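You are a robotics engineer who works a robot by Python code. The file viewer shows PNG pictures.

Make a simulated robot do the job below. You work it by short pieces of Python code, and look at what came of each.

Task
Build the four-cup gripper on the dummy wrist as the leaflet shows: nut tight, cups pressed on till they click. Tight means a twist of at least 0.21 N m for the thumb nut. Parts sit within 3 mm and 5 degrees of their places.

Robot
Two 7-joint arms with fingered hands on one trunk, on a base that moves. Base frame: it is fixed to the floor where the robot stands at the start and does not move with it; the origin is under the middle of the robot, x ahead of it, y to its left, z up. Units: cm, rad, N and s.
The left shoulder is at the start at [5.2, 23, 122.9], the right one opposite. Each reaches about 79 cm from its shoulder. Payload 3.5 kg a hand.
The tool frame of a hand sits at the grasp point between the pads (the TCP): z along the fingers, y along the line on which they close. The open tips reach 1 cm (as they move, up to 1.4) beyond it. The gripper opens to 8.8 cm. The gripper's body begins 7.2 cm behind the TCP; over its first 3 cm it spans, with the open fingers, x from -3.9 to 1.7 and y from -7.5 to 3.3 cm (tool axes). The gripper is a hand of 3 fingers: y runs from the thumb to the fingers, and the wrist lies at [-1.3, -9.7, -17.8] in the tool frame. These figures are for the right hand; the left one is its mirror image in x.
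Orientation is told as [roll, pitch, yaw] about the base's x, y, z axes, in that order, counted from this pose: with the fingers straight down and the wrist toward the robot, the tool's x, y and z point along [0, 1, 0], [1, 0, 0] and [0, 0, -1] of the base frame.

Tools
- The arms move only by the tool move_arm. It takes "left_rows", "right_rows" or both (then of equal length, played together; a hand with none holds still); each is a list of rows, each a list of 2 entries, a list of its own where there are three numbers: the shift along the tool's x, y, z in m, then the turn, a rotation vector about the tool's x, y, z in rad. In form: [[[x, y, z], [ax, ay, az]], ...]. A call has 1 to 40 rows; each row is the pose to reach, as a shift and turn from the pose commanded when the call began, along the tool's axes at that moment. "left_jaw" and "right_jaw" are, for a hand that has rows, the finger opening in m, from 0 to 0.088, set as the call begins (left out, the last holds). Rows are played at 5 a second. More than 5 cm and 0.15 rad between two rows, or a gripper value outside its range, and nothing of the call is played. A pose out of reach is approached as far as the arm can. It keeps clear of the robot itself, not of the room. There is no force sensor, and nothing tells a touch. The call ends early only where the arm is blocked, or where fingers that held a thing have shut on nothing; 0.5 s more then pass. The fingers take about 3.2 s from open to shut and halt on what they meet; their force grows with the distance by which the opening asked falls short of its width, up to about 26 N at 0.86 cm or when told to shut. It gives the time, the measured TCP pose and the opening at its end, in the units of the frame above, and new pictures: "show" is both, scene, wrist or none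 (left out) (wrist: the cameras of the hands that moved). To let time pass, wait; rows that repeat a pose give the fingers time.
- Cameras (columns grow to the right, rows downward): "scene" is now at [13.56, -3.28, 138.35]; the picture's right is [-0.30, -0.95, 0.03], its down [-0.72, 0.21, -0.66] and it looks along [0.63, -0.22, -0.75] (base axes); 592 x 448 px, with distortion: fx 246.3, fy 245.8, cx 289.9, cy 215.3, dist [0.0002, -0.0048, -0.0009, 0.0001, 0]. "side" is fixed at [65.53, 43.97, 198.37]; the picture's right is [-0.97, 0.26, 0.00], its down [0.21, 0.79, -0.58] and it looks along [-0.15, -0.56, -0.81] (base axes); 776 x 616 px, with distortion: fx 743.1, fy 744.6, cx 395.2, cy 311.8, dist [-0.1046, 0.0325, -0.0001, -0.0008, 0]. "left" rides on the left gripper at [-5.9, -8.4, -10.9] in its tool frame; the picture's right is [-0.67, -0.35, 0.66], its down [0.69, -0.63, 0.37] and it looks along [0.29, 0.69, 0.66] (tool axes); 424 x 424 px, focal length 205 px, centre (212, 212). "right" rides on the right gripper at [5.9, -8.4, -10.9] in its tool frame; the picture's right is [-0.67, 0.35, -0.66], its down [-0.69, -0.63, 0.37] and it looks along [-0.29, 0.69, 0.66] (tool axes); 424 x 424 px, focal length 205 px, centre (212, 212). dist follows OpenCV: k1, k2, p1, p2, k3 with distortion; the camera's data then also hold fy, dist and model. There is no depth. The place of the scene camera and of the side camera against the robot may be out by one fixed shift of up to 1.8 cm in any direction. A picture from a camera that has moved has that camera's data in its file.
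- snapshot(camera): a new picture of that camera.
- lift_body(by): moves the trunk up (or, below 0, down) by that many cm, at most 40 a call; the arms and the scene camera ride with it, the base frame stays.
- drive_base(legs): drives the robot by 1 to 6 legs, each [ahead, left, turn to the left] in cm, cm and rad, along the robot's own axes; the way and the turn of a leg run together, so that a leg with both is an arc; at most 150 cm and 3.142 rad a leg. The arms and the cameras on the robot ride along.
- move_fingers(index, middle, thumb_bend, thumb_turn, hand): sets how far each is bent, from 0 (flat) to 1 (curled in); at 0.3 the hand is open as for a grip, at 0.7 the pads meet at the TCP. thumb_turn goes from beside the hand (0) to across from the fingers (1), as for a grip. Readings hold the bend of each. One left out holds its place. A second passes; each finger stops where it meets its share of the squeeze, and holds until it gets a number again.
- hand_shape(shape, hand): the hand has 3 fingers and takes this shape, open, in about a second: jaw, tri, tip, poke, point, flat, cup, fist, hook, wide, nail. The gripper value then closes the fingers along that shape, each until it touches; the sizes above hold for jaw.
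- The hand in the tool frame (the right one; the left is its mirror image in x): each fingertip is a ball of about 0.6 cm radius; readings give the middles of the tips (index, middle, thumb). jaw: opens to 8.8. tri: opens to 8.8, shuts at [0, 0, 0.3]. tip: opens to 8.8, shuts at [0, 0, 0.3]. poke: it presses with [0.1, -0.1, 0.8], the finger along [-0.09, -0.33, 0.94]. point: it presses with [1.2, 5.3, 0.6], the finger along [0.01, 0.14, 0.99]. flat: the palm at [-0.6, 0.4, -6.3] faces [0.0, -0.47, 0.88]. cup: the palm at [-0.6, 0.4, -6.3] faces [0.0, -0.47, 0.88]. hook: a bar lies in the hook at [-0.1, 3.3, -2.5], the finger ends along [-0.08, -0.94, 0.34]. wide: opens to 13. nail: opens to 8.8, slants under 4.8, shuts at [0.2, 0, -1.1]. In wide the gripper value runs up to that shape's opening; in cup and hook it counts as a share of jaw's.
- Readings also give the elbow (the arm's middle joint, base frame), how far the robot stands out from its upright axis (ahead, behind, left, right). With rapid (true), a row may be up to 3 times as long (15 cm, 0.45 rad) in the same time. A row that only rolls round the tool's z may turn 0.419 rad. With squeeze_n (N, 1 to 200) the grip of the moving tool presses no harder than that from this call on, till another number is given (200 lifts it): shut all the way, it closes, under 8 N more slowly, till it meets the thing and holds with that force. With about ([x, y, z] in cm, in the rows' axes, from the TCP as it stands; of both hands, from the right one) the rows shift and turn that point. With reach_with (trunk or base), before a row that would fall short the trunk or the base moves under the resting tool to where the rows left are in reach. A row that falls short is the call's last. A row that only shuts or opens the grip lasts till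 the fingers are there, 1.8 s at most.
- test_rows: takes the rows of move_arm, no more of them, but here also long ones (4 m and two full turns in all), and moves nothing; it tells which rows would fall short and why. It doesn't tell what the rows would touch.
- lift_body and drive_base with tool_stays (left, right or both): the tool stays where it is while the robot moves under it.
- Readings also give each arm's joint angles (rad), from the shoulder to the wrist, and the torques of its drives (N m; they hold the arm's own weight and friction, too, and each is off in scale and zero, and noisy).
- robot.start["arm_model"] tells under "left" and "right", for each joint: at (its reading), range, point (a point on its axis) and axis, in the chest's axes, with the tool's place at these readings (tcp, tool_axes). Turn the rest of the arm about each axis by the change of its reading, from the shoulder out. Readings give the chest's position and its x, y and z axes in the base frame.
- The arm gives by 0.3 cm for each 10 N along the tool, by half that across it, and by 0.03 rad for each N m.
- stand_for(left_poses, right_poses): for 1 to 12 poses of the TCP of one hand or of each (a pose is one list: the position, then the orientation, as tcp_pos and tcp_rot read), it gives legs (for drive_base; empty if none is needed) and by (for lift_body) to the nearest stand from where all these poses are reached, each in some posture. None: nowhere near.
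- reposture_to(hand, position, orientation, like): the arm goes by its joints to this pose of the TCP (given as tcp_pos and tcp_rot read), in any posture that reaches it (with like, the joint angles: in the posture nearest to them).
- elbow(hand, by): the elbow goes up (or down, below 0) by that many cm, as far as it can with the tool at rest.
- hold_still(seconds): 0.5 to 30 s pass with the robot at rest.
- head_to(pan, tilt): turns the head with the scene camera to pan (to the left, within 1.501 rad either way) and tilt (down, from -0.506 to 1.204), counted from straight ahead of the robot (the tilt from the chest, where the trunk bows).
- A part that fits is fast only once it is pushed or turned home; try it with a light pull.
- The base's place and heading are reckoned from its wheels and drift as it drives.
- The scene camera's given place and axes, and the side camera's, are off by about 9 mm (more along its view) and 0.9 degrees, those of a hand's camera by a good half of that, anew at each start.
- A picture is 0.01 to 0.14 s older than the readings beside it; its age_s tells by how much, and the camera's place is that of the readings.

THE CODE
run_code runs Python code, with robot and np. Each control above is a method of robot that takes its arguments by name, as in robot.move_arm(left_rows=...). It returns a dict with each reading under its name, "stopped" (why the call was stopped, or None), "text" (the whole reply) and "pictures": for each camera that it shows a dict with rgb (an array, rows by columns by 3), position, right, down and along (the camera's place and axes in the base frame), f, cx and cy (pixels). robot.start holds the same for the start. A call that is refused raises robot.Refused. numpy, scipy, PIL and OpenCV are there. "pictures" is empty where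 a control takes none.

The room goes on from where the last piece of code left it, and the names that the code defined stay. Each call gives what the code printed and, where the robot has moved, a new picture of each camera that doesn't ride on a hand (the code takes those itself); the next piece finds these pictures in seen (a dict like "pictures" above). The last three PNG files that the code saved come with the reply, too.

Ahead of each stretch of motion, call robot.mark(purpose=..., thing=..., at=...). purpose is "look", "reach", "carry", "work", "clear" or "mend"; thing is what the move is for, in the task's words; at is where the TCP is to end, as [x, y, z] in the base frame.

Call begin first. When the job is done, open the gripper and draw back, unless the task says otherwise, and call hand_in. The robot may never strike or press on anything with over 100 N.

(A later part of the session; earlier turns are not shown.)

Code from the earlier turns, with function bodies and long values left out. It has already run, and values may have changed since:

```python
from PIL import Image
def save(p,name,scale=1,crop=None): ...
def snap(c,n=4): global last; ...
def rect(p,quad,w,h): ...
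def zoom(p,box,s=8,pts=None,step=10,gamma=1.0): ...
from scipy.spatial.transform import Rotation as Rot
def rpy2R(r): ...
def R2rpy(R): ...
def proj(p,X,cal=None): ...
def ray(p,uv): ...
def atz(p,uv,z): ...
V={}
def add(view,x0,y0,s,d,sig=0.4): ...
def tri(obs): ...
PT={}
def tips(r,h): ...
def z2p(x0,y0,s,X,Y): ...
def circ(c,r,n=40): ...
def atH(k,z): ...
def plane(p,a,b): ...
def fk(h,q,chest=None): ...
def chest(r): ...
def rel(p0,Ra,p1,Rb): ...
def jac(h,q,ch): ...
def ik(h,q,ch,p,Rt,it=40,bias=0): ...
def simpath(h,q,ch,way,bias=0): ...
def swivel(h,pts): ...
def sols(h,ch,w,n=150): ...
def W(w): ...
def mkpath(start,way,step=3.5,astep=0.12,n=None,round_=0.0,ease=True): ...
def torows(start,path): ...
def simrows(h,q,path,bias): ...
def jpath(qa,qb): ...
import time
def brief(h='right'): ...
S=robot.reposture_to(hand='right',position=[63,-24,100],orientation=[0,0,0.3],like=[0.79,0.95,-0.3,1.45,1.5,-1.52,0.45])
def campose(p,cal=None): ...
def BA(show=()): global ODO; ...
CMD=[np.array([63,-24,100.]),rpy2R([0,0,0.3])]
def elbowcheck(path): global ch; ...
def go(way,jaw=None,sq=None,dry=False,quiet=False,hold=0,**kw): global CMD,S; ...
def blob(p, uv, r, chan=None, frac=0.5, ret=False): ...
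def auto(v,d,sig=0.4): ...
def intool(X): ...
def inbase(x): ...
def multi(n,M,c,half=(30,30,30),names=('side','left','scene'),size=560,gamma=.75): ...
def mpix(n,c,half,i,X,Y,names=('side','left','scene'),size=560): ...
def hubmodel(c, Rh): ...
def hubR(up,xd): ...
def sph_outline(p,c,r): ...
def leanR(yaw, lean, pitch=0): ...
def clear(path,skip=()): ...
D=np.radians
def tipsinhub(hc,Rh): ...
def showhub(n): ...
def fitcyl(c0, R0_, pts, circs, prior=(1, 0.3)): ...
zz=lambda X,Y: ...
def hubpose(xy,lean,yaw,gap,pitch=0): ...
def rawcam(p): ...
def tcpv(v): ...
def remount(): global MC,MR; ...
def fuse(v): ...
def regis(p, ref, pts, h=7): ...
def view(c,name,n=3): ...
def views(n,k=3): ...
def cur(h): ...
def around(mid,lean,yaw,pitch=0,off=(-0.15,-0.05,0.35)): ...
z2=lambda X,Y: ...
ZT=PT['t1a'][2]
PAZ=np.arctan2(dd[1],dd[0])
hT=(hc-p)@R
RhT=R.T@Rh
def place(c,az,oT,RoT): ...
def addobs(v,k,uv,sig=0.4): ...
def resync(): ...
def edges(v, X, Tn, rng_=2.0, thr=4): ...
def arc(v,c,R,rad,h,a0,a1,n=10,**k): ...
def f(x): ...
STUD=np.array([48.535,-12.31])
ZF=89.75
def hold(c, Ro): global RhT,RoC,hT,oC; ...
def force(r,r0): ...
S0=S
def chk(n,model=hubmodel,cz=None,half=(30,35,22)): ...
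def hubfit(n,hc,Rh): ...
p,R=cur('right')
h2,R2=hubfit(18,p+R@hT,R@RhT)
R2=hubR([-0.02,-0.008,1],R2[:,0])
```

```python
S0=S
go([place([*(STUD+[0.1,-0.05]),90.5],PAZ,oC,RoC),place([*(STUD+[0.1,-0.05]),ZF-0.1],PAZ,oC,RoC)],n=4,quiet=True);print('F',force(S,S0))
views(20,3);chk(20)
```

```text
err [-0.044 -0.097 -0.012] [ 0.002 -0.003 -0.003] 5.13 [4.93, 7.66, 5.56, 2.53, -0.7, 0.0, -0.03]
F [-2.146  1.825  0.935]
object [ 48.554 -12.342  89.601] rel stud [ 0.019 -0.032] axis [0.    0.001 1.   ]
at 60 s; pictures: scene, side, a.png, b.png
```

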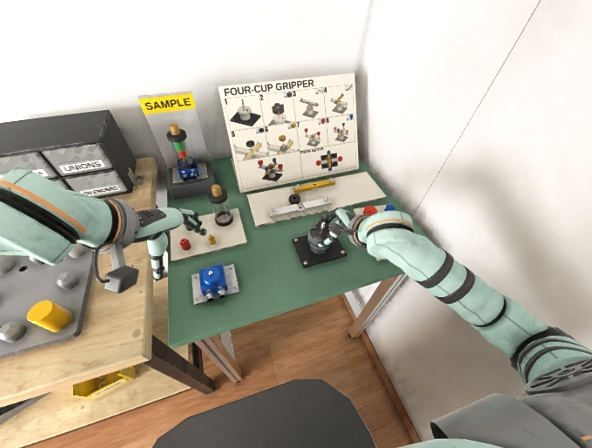

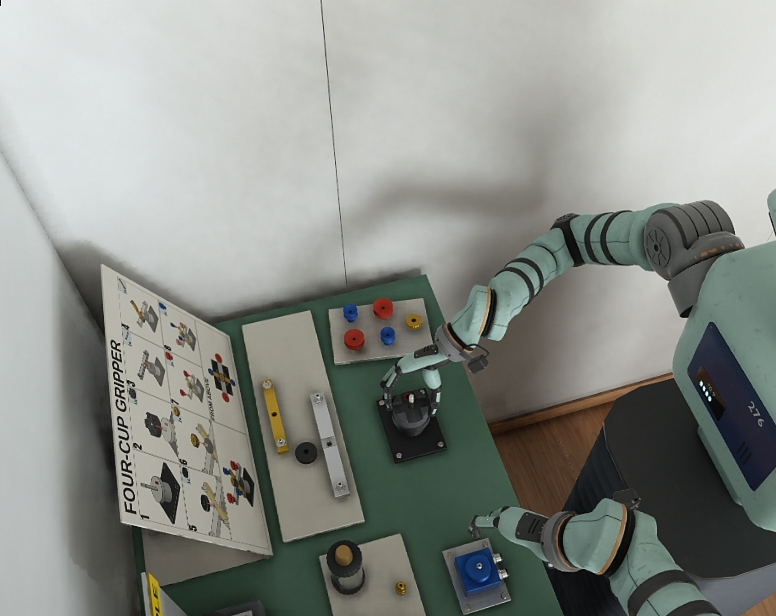

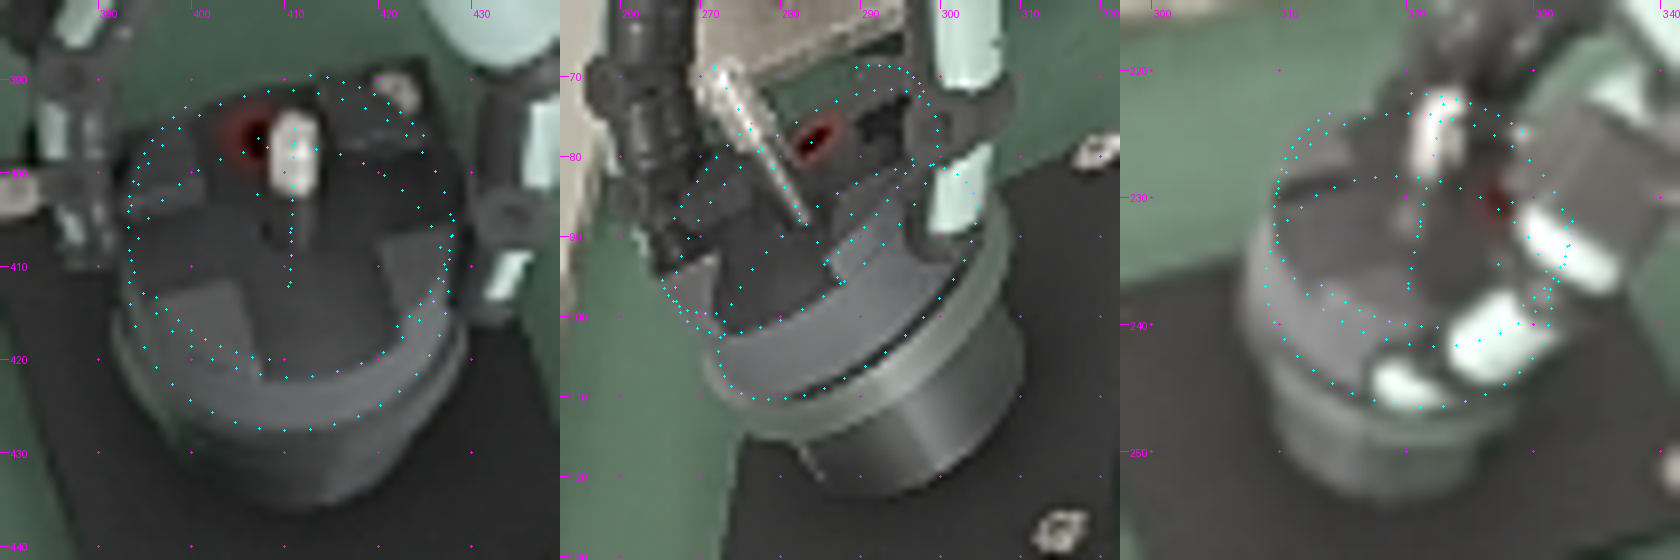

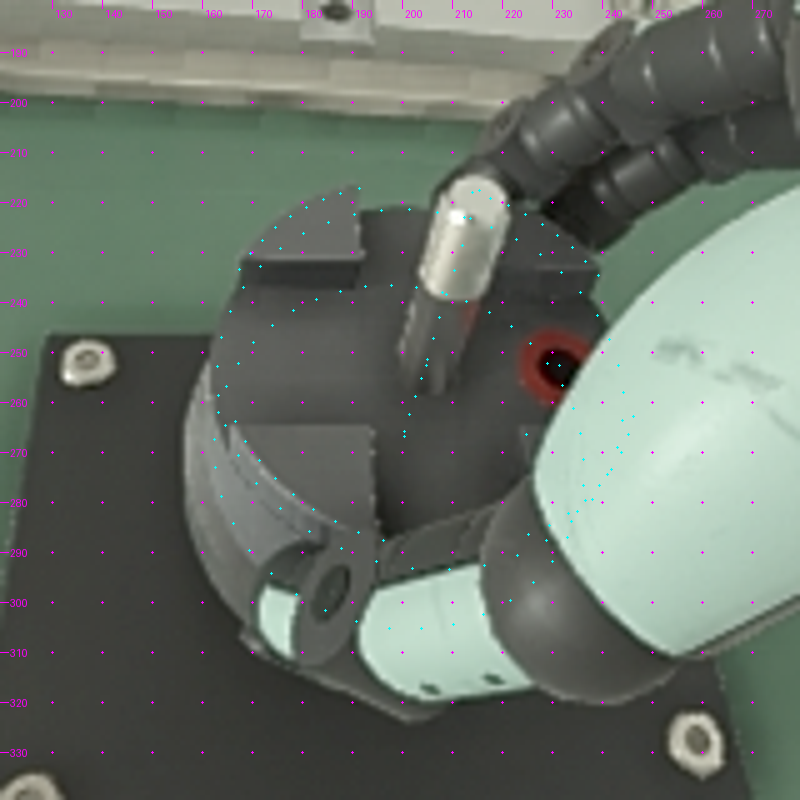

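```python
robot.mark(purpose="work",thing="hub",at=list(CMD[0]-[0,0,.2]))
go([(CMD[0]-[0.03,-0.03,.22],CMD[1])],n=1,quiet=True);print('F',force(S,S0))
robot.mark(purpose="clear",thing="hub",at=list(CMD[0]+[0,0,.2]))
go([(CMD[0]+[0,0,.2],CMD[1])],n=1,hold=2,jaw=7.2,quiet=True)
views(21);chk(21)
def barR(a,b): return hubR([0,0,1],PT[a]-PT[b])
Rs=barR('sA','sB');cs=np.r_[(PT['sA']+PT['sB'])[:2]/2,ZT];ZT=PT['t1a'][2]
print(cs,PT['sh'],PT['sA'],PT['sB'],np.degrees(np.arctan2(Rs[1,0],Rs[0,0])))
for q in[(500,712),(427,764),(276,401),(181,429),(320,460),(226,489)]: print((atz(V['right3'],z2p(0,80,4,*q),ZT+1.4)-cs)@Rs)
Ry=barR('yA','yB');cy=np.r_[(PT['yA']+PT['yB'])[:2]/2,ZT];print(cy,PT['yh'],PT['yA'],PT['yB'],np.degrees(np.arctan2(Ry[1,0],Ry[0,0])),PT['wa'])
def boxpts(L,Wd,H):
    t=np.linspace(-L,L,int(L*3));u=np.linspace(-Wd,Wd,7)
    return np.concatenate([np.c_[t,0*t+s*Wd,0*t+h] for s in(-1,1) for h in(0,H)]+[np.c_[0*u+s*L,u,0*u+h] for s in(-1,1) for h in(0,H)])
SBm=np.r_[boxpts(9.2,1.2,1.4),[[8.2,0,2.7],[-8.2,0,2.7],[0,0,.7]]];YBm=np.r_[boxpts(6.7,0.85,1.4),[[5.7,0,2.6],[-5.7,0,2.6],[0,0,1.4]]]
sbar=lambda c,R:c+SBm@R.T;ybar=lambda c,R:c+YBm@R.T
zoom(V['right7'],(0,130,220,300),6,proj(V['right7'],np.r_[sbar(cs,Rs),ybar(cy,Ry),circ(PT['wa'],1.8),circ(atH('wa',ZT),1.8)])).save('b.png')
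```

```text
err [-0.224 -0.147  0.088] [ 0.003 -0.004 -0.006] 5.13 [4.08, 6.73, 4.26, 2.11, -0.38, -0.1, -0.05]
F [-2.336  0.371  3.96 ]
  err [-0.054 -0.137 -0.202] [ 0.001 -0.003 -0.004] 6.97 [5.91, 6.43, 4.76, 3.52, -0.33, 0.2, 0.04]
object [ 48.617 -12.411  89.474] rel stud [ 0.082 -0.101] axis [0.001 0.001 1.   ]
[ 62.565 -11.896  85.704] [ 62.566 -11.908  86.433] [ 62.677 -20.104  88.382] [62.453 -3.687 88.385] -89.21873376723704
[9.555 1.077 1.387]
[ 9.572 -1.22   1.387]
[-0.848  1.107  1.387]
[-0.845 -1.191  1.387]
[1.079 1.134 1.387]
[ 0.966 -1.179  1.387]
[ 70.388 -19.25   85.69 ] [ 70.394 -19.239  87.039] [ 70.625 -24.906  88.289] [ 70.152 -13.594  88.285] -87.60661507341278 [ 66.521 -11.298  86.736]
at 61 s; pictures: scene, side, a.png, b.png
```

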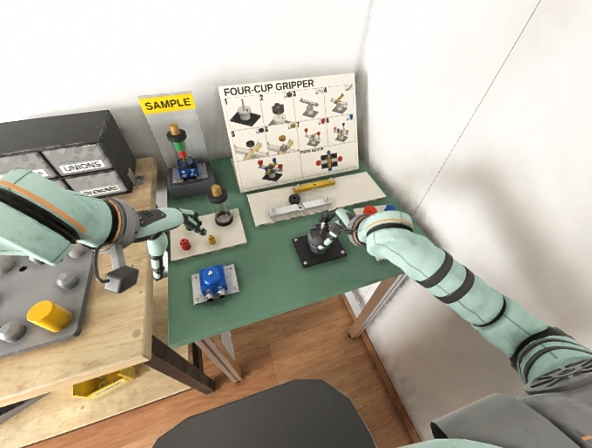

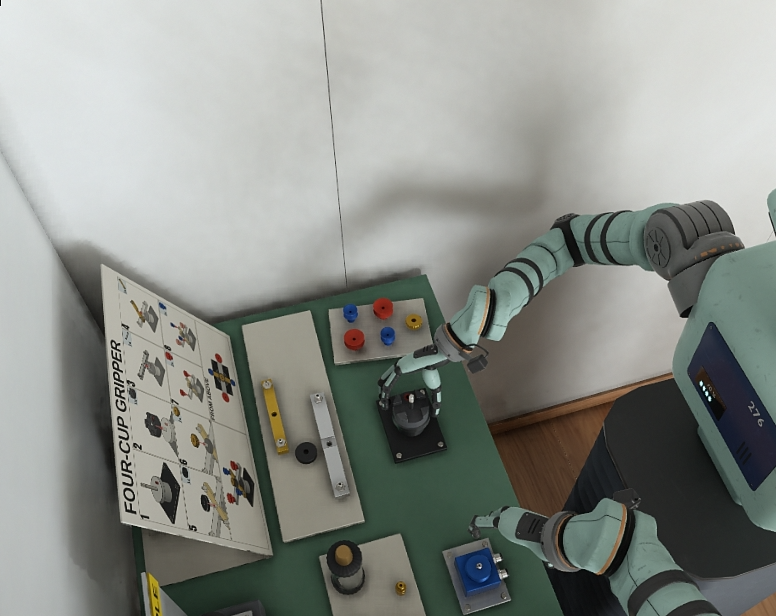

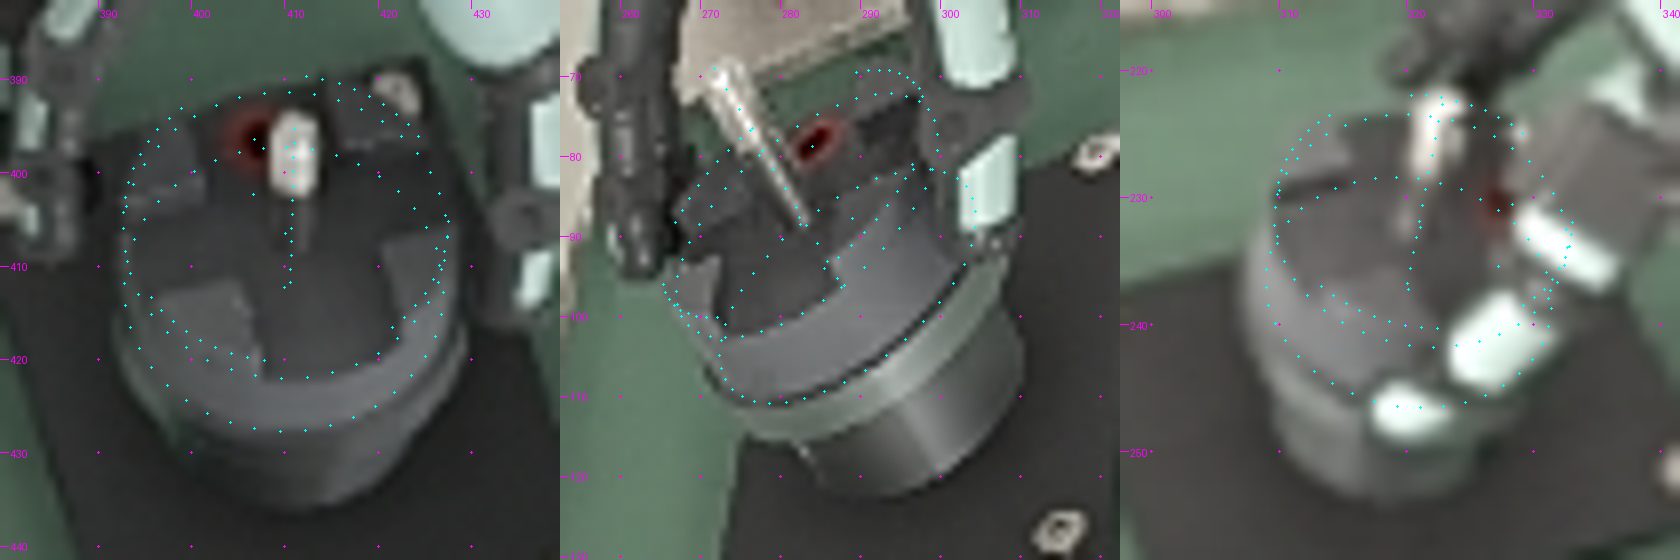

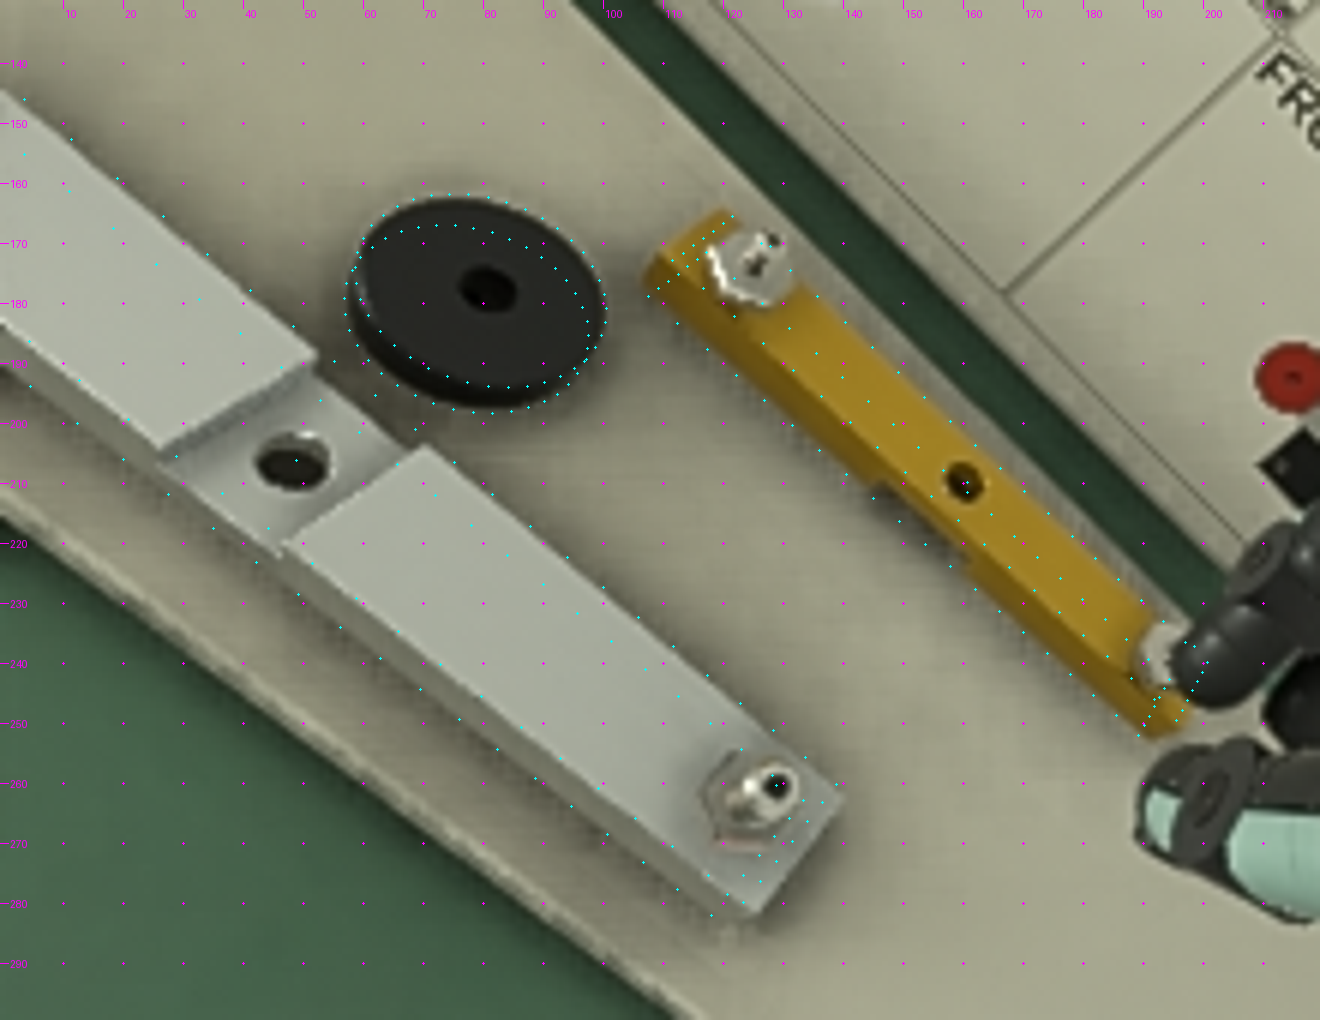

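```python
SBm=np.r_[boxpts(9.5,1.15,1.4),[[8.2,0,2.7],[-8.2,0,2.7],[0,0,.7]]];YBm=np.r_[boxpts(6.9,0.8,1.4),[[5.66,0,2.65],[-5.66,0,2.65],[0,0,1.4]]]
cs[2]=ZT;g=cs+2.3*Rs[:,0]+[0,0,1.13];yaw=np.arctan2(Rs[1,0],Rs[0,0])+np.pi/2
r_=R2rpy(CMD[1])
way=[[*(CMD[0]+[0,-0.5,4]),r_[0]*.85,0,r_[2]*.9],[50.5,-13.8,98,0.3,0,-0.25],[58,-14.2,97,0.05,0,0],[g[0],g[1],90.5,yaw]]
go(way,dry=True,round_=1);clear(mkpath(tuple(CMD),way,round_=1))
robot.mark(purpose="reach",thing="long silver bar",at=list(g))
go(way,jaw=3.7,round_=1,step=3)
views(22)
zoom(V['right22'],(60,130,300,370),4,proj(V['right22'],np.r_[sbar(cs,Rs),tips(S,'right'),circ(PT['wa'],1.75)])).save('b.png')
multi(22,hubmodel(np.r_[STUD,ZF],Rot.from_rotvec([0,0,PAZ]).as_matrix()),[*STUD,91],(30,35,22)).save('a.png')
```

```text
elbow y min -36.0 (worst -40.4) wrist y -17.7 elbow z 99.6 swivel end 57 err 0.000 q [ 0.74  0.75 -0.52  1.56  1.03 -1.46  1.03]
11 every row is in reach
{'stud': (2.8, 11)}
stopped None | t 64.4 pos [62.76, -14.17, 90.41] rot [0.0, 0.007, 0.019] open 3.79 tips [[0.48, 2.44, 0.31], [-0.87, 2.48, 0.29], [0.02, -2.51, 0.22]]
  q [0.738, 0.75, -0.515, 1.573, 1.035, -1.475, 1.031] tau [11.66, 7.65, 6.18, 2.93, -0.39, 0.21, 0.05] elbow [28.35, -29.75, 103.76] chest [3.77, 11.01, 120.15] out [64.2, 25.1, 45.8, 48.6]
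  !! right joints allow a turn about the tool's z of: [1.92, -1.745]
  err [ 0.164  0.025 -0.09 ] [-0.     0.007  0.005] 3.79
at 64 s; pictures: scene, side, b.png, a.png
```

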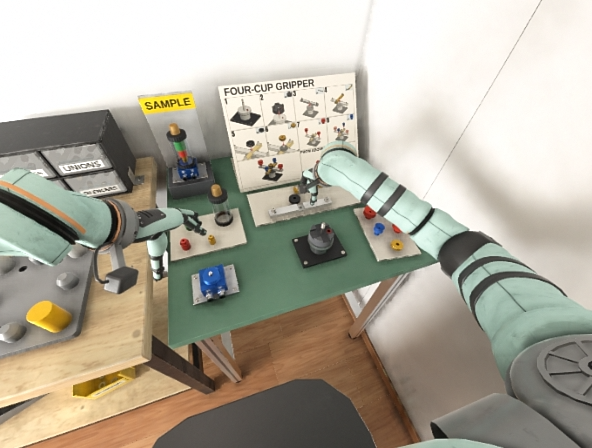

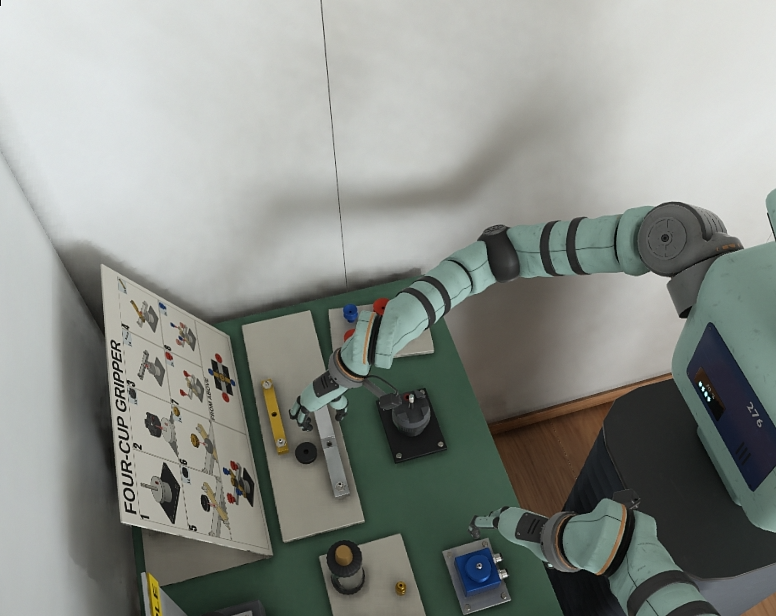

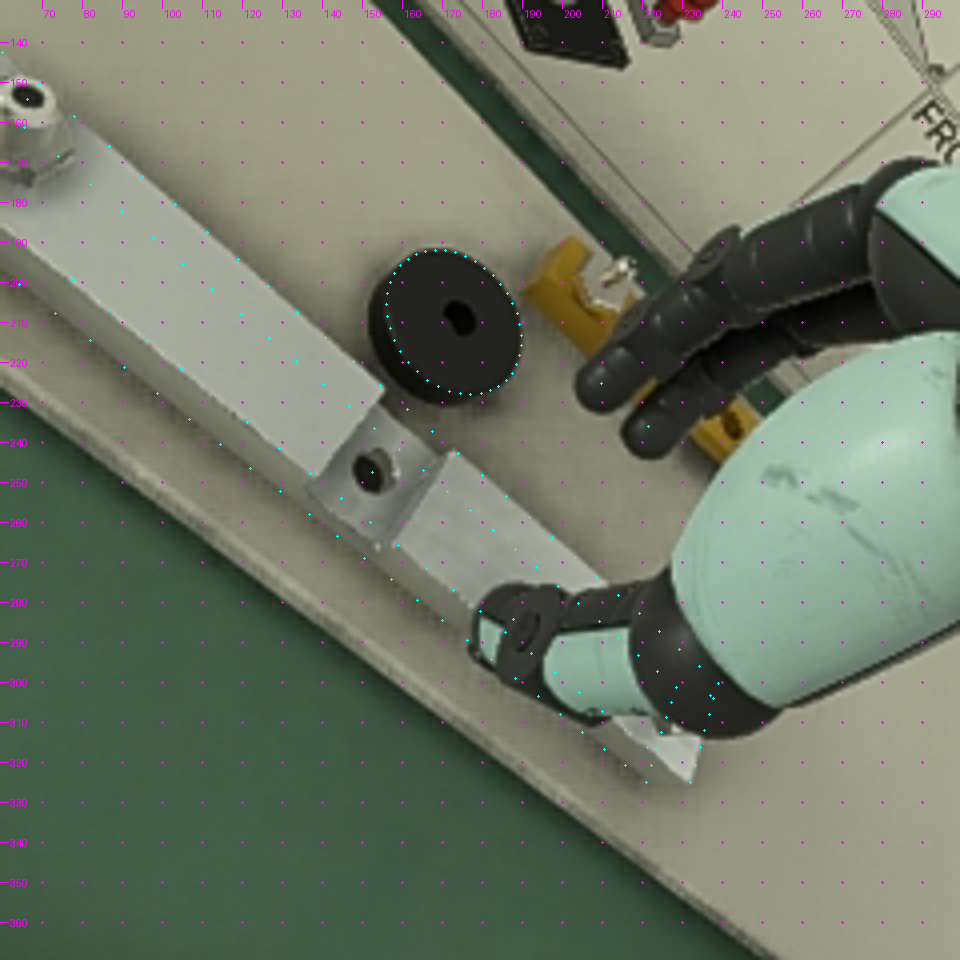

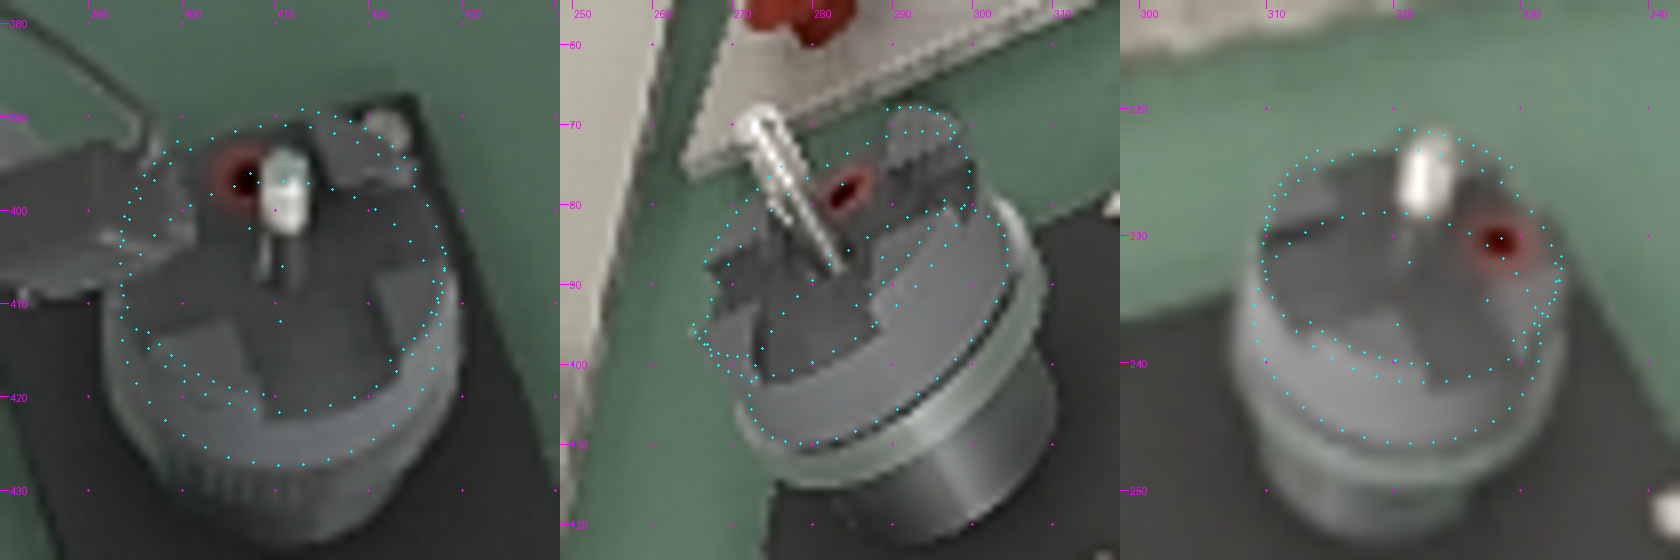

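```python
auto('right22',dict(wa=7,sB=6))
S0=S
go([[g[0]-0.05,g[1],86.87,0,-0.005,yaw]],step=1.3,quiet=True);print('F',force(S,S0))
go([tuple(CMD)],jaw=1.3,sq=12)
view('right','right23');hold(cs,Rs);print('tips in bar',(tips(S,'right')-cs)@Rs)
robot.mark(purpose="carry",thing="long silver bar",at=[STUD[0],STUD[1]-2.3,93])
go([(CMD[0]+[0,0,1.6],CMD[1])],n=3,quiet=True)
views(24)
def chk(n,model=hubmodel,cz=None,half=(30,35,22),box=(120,180,280,340),s=5):
    p,R=cur('right');c=p+R@hT;print('object',c,'rel stud',c[:2]-STUD,'axis',R@RhT[:,2])
    M=np.r_[model(c,R@RhT),[[*STUD,z] for z in np.arange(91.8,95.5,.5)]]
    multi(n,M,[*c[:2],cz or c[2]],half).save('a.png')
    zoom(V['right%d'%n],box,s,proj(V['right%d'%n],M),gamma=.8).save('b.png')
chk(24,sbar,half=(60,45,36),box=(50,100,290,340),s=4)
```

```text
wa [ 0.639 -0.728] hole radius 0.39
sB [ 0.337 -0.762] hole radius 0.196
  err [ 0.254 -0.045 -0.06 ] [-0.001 -0.001  0.003] 3.77 [10.65, 7.08, 5.25, 2.91, -0.25, 0.07, 0.04]
F [ 0.852 -0.217  1.562]
stopped None | t 66.6 pos [62.77, -14.23, 86.78] rot [0.0, -0.001, 0.017] open 2.42 tips [[0.49, 1.6, 0.16], [-0.84, 1.69, 0.25], [0.0, -1.59, 0.28]]
  q [0.698, 0.717, -0.539, 1.517, 0.944, -1.363, 0.988] tau [11.28, 6.98, 5.56, 2.55, -0.35, 0.1, 0.01] elbow [27.5, -29.09, 102.79] chest [3.72, 11.01, 120.15] out [63.7, 25.1, 45.8, 48.0]
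  !! right joints allow a turn about the tool's z of: [1.92, -1.571]
  err [ 0.224 -0.035 -0.09 ] [-0.     0.004  0.003] 2.42 
tips in bar [[ 1.842  1.772  0.931]
 [ 3.171  1.866  0.841]
 [ 2.342 -1.416  0.808]]
  err [-0.006 -0.015 -0.12 ] [-0.002  0.002  0.003] 2.3 [13.04, 7.55, 6.61, 3.35, -0.27, 0.22, 0.06]
object [ 62.384 -11.862  87.267] rel stud [13.849  0.448] axis [-0.001  0.002  1.   ]
at 68 s; pictures: scene, side, a.png, b.png
```

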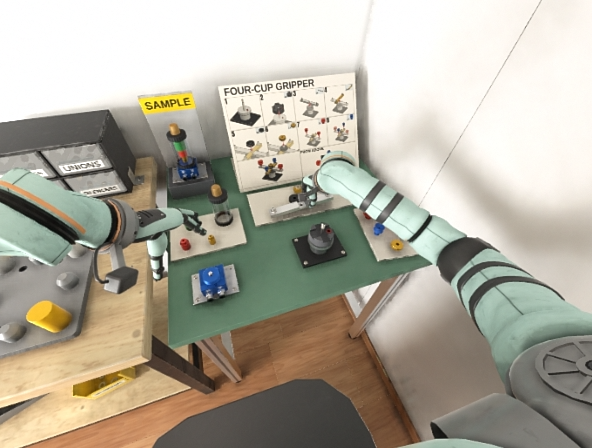

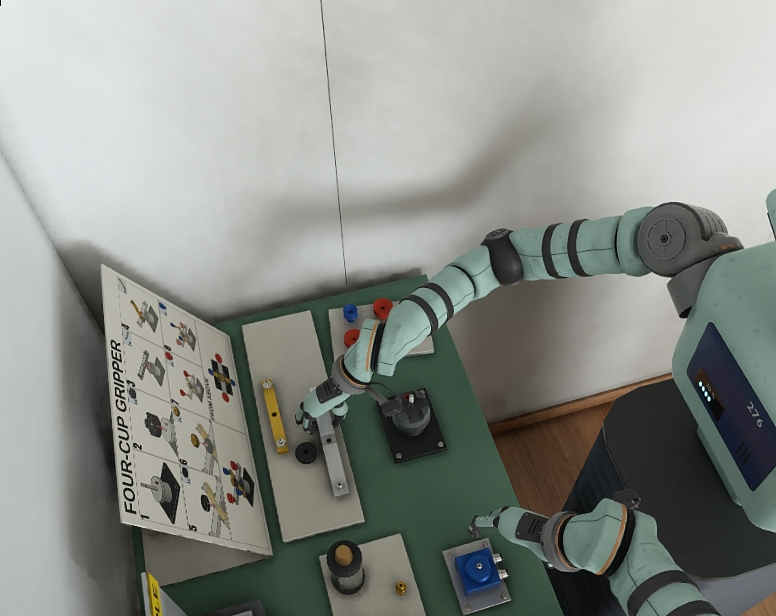

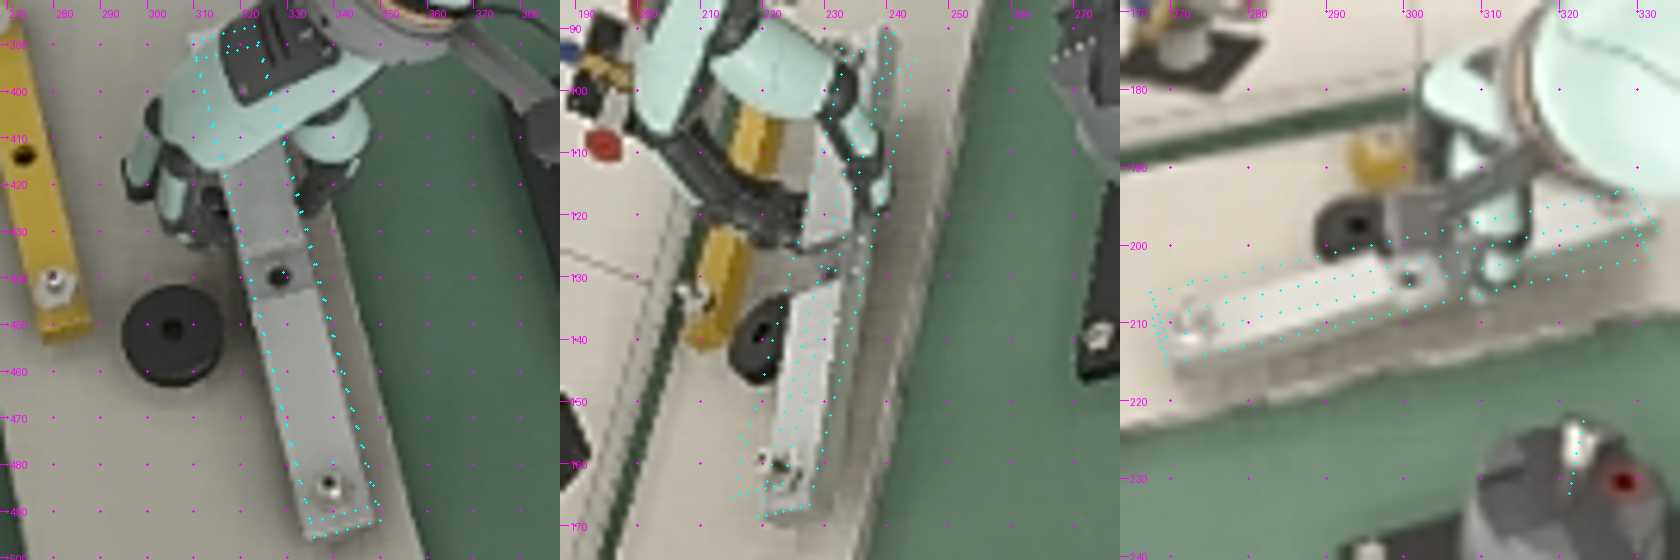

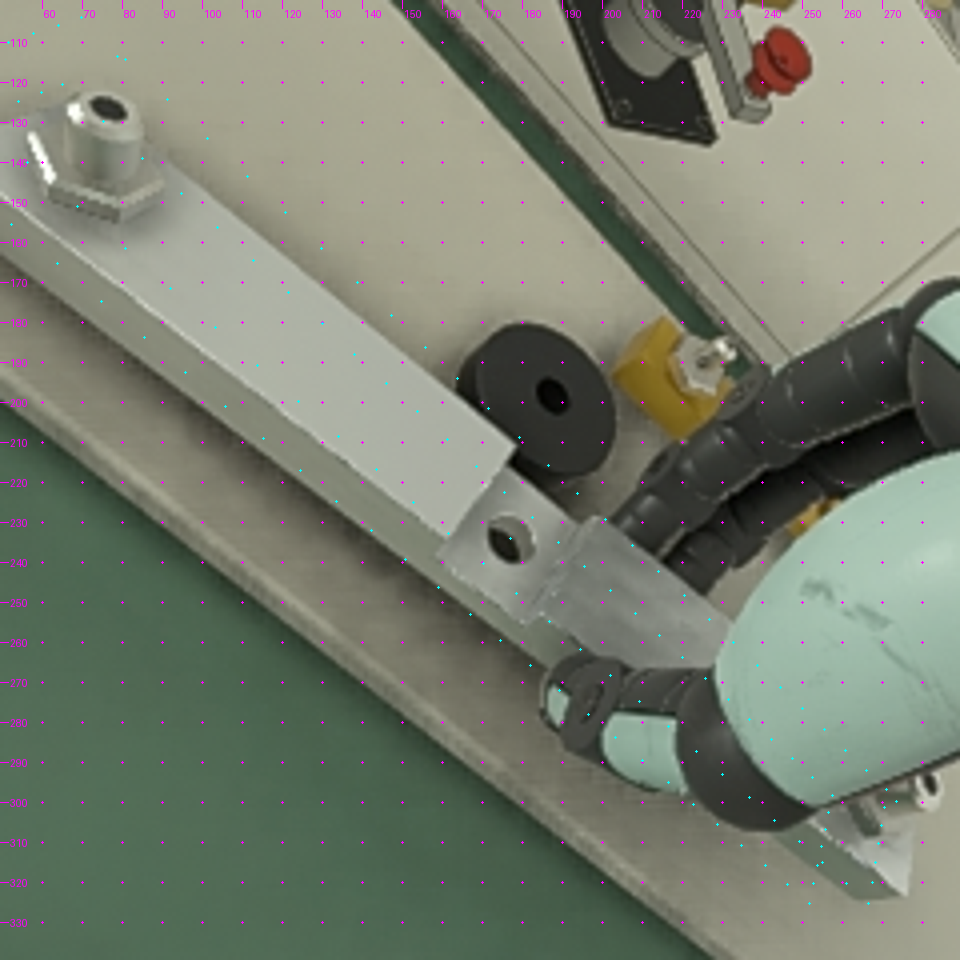

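```python
import io,contextlib
NA=[8.21,0,2.69];NB=[-8.21,0,2.69];HO=[0,0,0.72]
def desc(c,R): print('c',c,'rel',c[:2]-STUD,'axis',R[:,2],'az',round(np.degrees(np.arctan2(R[1,0],R[0,0])),2))
p,R=cur('right');c=p+R@hT;a=(24,c,(60,45,36));zb=lambda X,Y:z2p(50,100,4,X,Y)
pts=[('right24',blob(V['right24'],zb(107,108),8),NB),('side24',blob(V['side24'],mpix(*a,0,329,483),2),NB),('left24',mpix(*a,1,778,467),NB),('right24',zb(512,537),HO),('side24',mpix(*a,0,278,276),HO),('right24',blob(V['right24'],zb(931,785),4),NA),('right24',zb(906,895),[9.5,-1.15,1.4]),('right24',zb(516,446),[-.93,1.15,1.4]),('right24',zb(449,539),[-.93,-1.15,1.4]),('right24',zb(597,515),[.93,1.15,1.4]),('scene24',mpix(*a,2,1409,280),HO)]
c2,R2=fitcyl(c,R@RhT,pts,[]);desc(c2,R2);print('low end above tray',sbar(c2,R2)[:,2].min()-ZT);print('tips in bar',(tips(S,'right')-c2)@R2)
```

```text
res [-0.4  0.8 -0.2  0.2 -3.  -0.8 -0.6  0.7 -0.  -0.2 -0.4  0.7  0.5 -0.5  0.1  0.   0.1 -0.4 -0.  -0.7 -0.1 -0.6]
c [ 62.553 -12.046  86.949] rel [14.018  0.264] axis [0.028 0.125 0.992] az -89.57
low end above tray 0.04241305152997654
tips in bar [[ 1.794  1.492  0.931]
 [ 3.156  1.618  0.797]
 [ 2.301 -1.641  0.79 ]]
at 68 s; pictures: none, as the robot has not moved
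```

```python
brief()
Image.fromarray(np.concatenate([np.array(zoom(V[v],(160,190,270,310),7,gamma=.6)) for v in['right23','right24']],1)).save('a.png')
```

```text
stopped None | t 67.7 pos [62.54, -14.21, 88.35] rot [-0.002, -0.003, 0.017] open 2.3 tips [[0.48, 1.55, 0.3], [-0.89, 1.66, 0.27], [0.0, -1.59, 0.28]]
  q [0.707, 0.735, -0.525, 1.555, 0.977, -1.414, 1.012] tau [13.04, 7.55, 6.61, 3.35, -0.27, 0.22, 0.06] elbow [27.62, -29.33, 103.19] chest [3.77, 11.0, 120.15] out [63.5, 25.1, 45.8, 48.4]
  !! right joints allow a turn about the tool's z of: [2.094, -1.745]
at 68 s; pictures: a.png
```

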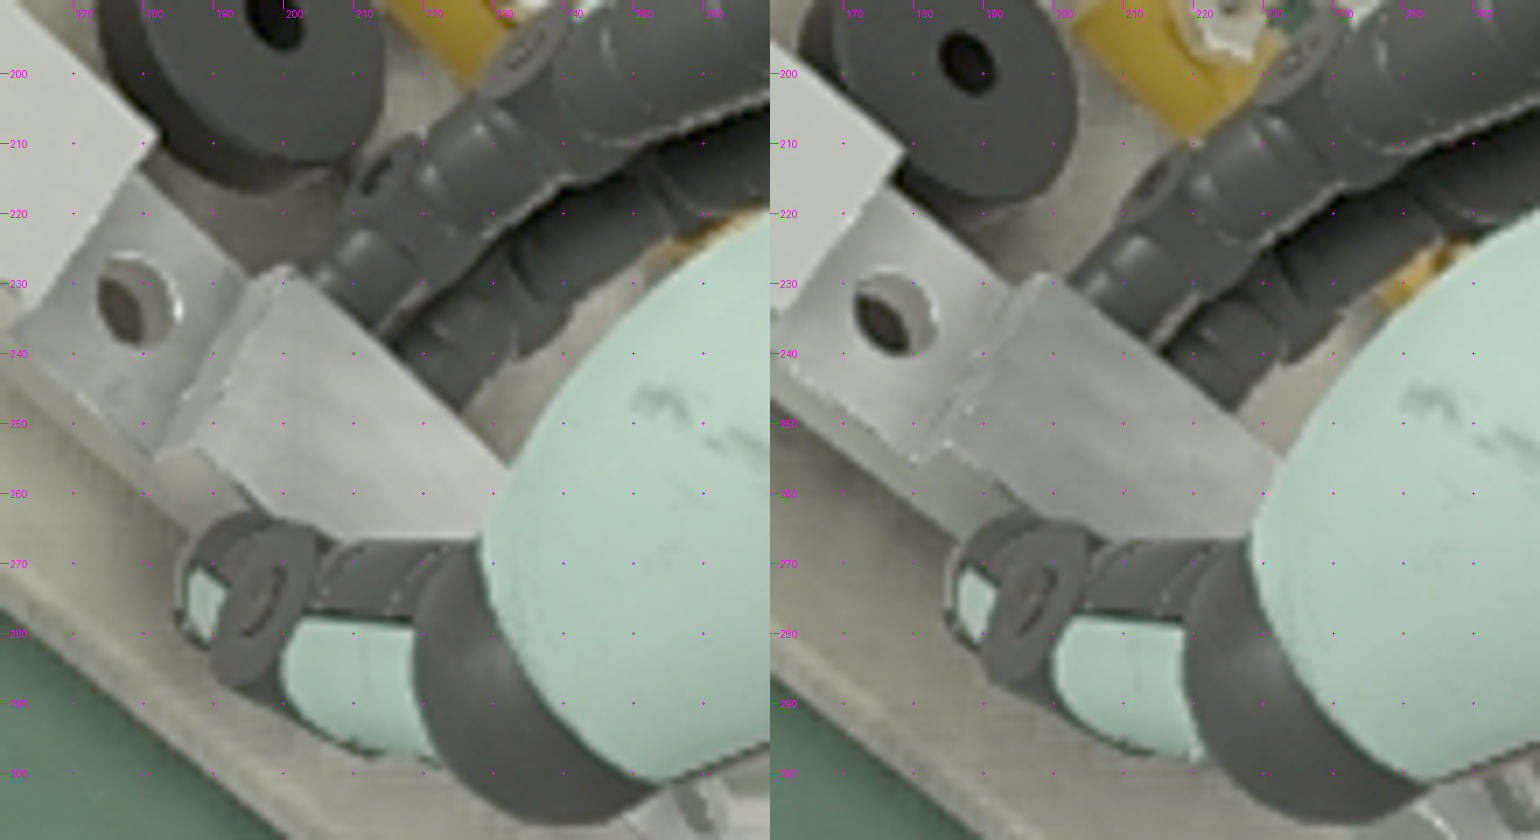

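```python
hold(c2,R2)
go([place([c2[0]-.2,c2[1],87.6],PAZ,oC,RoC)],n=4)
views(25);chk(25,sbar,half=(60,45,36),box=(50,100,290,340),s=4)
```

```text
stopped None | t 68.9 pos [62.31, -14.39, 88.71] rot [0.127, -0.033, 0.031] open 2.29 tips [[0.48, 1.55, 0.3], [-0.89, 1.66, 0.27], [0.0, -1.59, 0.28]]
  q [0.654, 0.768, -0.468, 1.567, 1.047, -1.286, 0.935] tau [12.38, 7.19, 6.47, 2.97, -0.17, 0.3, 0.1] elbow [25.79, -30.77, 102.84] chest [3.76, 10.98, 120.15] out [63.2, 25.1, 45.8, 49.6]
  !! right joints allow a turn about the tool's z of: [2.094, -1.571]
  err [-0.05  -0.021 -0.131] [ 0.002  0.001 -0.002] 2.29 
object [ 62.32  -12.095  87.573] rel stud [13.785  0.215] axis [-0.001 -0.006  1.   ]
at 69 s; pictures: scene, side, a.png, b.png
```

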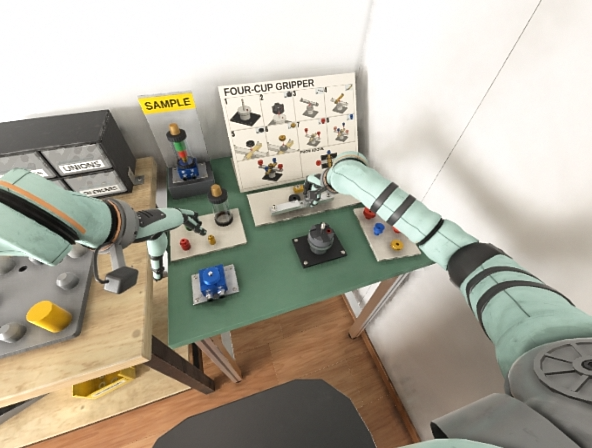

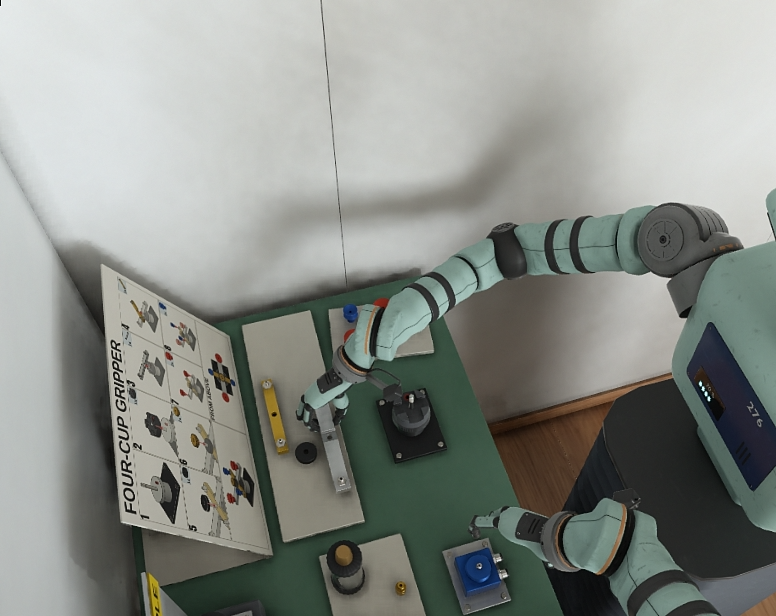

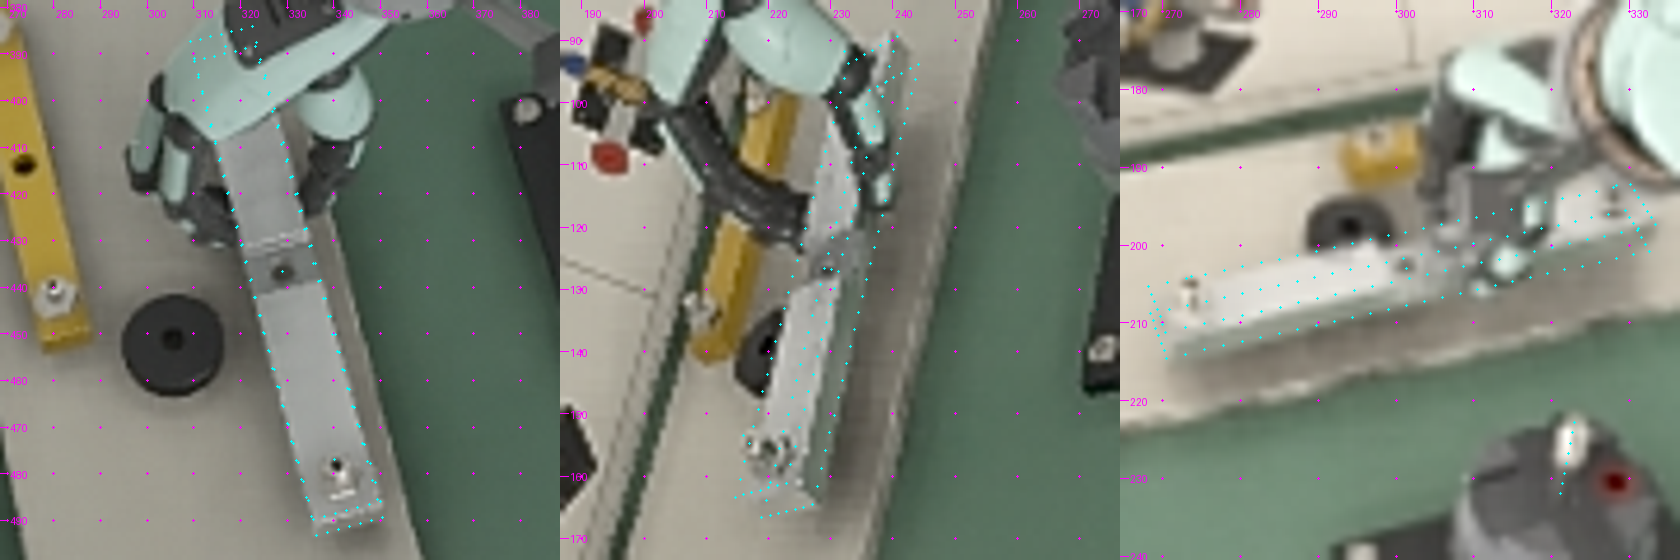

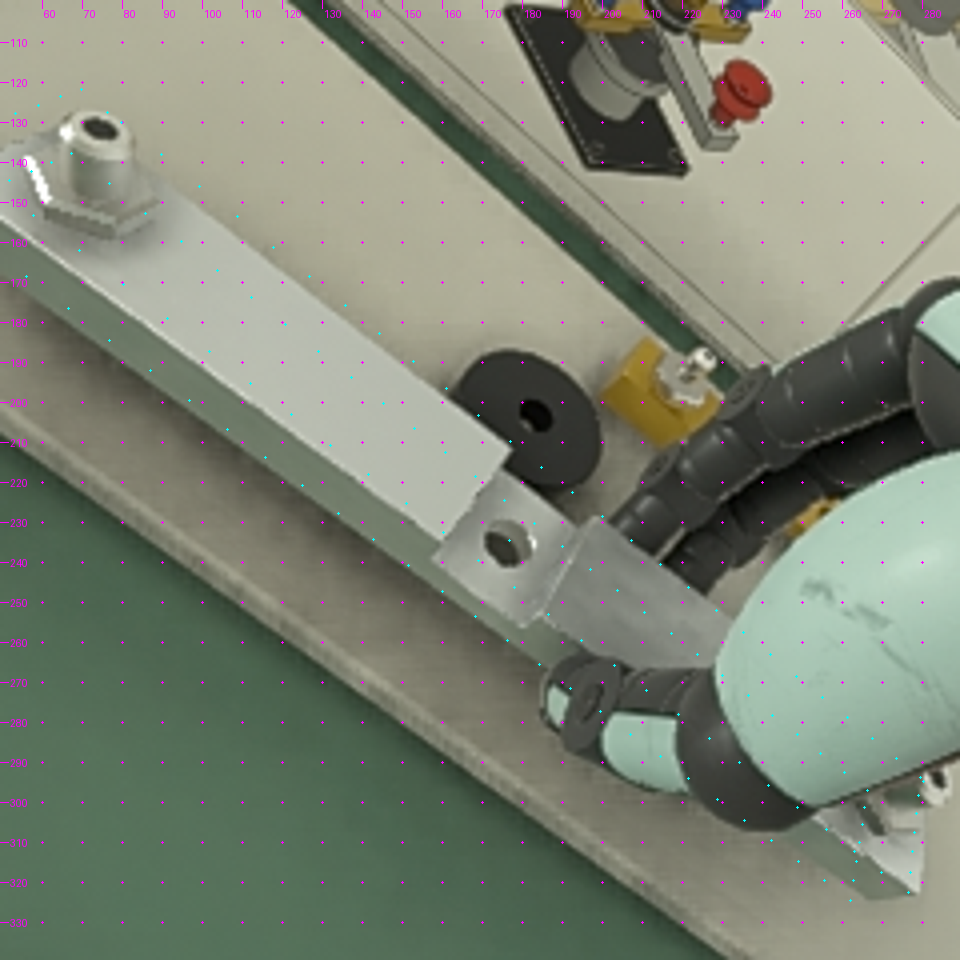

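```python
b0=blob(V['right25'],zb(100,128),8);print(b0)
for i in range(3):
    time.sleep(0.5);b1=blob(snap('right',1),b0,8);print(b1)
p,R=cur('right')
pts=[('right25',b0,NB),('side25',blob(V['side25'],(340.5,478),2),NB),('right25',zb(510,543),HO),('right25',blob(V['right25'],zb(938,780),4),NA),('right25',zb(919,891),[9.5,-1.15,1.4]),('right25',zb(512,451),[-.93,1.15,1.4]),('right25',zb(445,543),[-.93,-1.15,1.4]),('right25',zb(595,516),[.93,1.15,1.4])]
c2,R2=fitcyl(p+R@hT,R@RhT,pts,[],prior=(0.15,0.05));desc(c2,R2);hold(c2,R2)
if np.linalg.norm(b1-b0)<1.5:
    way=[place([60.5,-12.1,91],PAZ,oC,RoC),place([53,-12.25,97.4],PAZ,oC,RoC),place([*STUD,96.5],PAZ,oC,RoC)]
    go(way,dry=True,step=1.8)
    go(way,step=1.8,round_=1)
    views(26);chk(26,sbar,half=(62,55,42),box=(50,100,290,340),s=4)
```

```text
[ 74.565 131.823]
[ 74.568 131.822]
[ 74.555 131.822]
[ 74.561 131.826]
res [-0.2  0.2  0.1 -0.1 -0.4  0.2 -0.8  0.9  0.7 -0.4  0.1 -0.1  0.7 -0.5 -0.  -0.4]
c [ 62.264 -12.155  87.509] rel [13.729  0.155] axis [0.025 0.03  0.999] az -88.38
elbow y min -38.2 (worst -40.8) wrist y -18.9 elbow z 103.2 swivel end 65 err 0.000 q [ 0.39  1.08 -0.28  2.24  1.25 -1.54  1.33]
13 every row is in reach
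stopped None | t 71.9 pos [48.53, -14.54, 97.49] rot [0.153, -0.057, 0.03] open 2.14 tips [[0.37, 1.45, 0.36], [-1.0, 1.58, 0.12], [-0.03, -1.79, 0.19]]
  q [0.389, 1.08, -0.278, 2.25, 1.25, -1.552, 1.342] tau [8.19, 9.04, 6.38, 1.52, -0.35, 0.21, 0.03] elbow [17.84, -38.0, 106.82] chest [3.76, 11.02, 119.99] out [49.4, 25.1, 45.7, 57.2]
  !! right joints allow a turn about the tool's z of: [0.873, -2.618]
  err [-0.068  0.023 -0.276] [-0.001  0.003 -0.002] 2.14 
object [ 48.5   -12.348  96.379] rel stud [-0.035 -0.038] axis [0.002 0.003 1.   ]
at 72 s; pictures: scene, side, a.png, b.png
```

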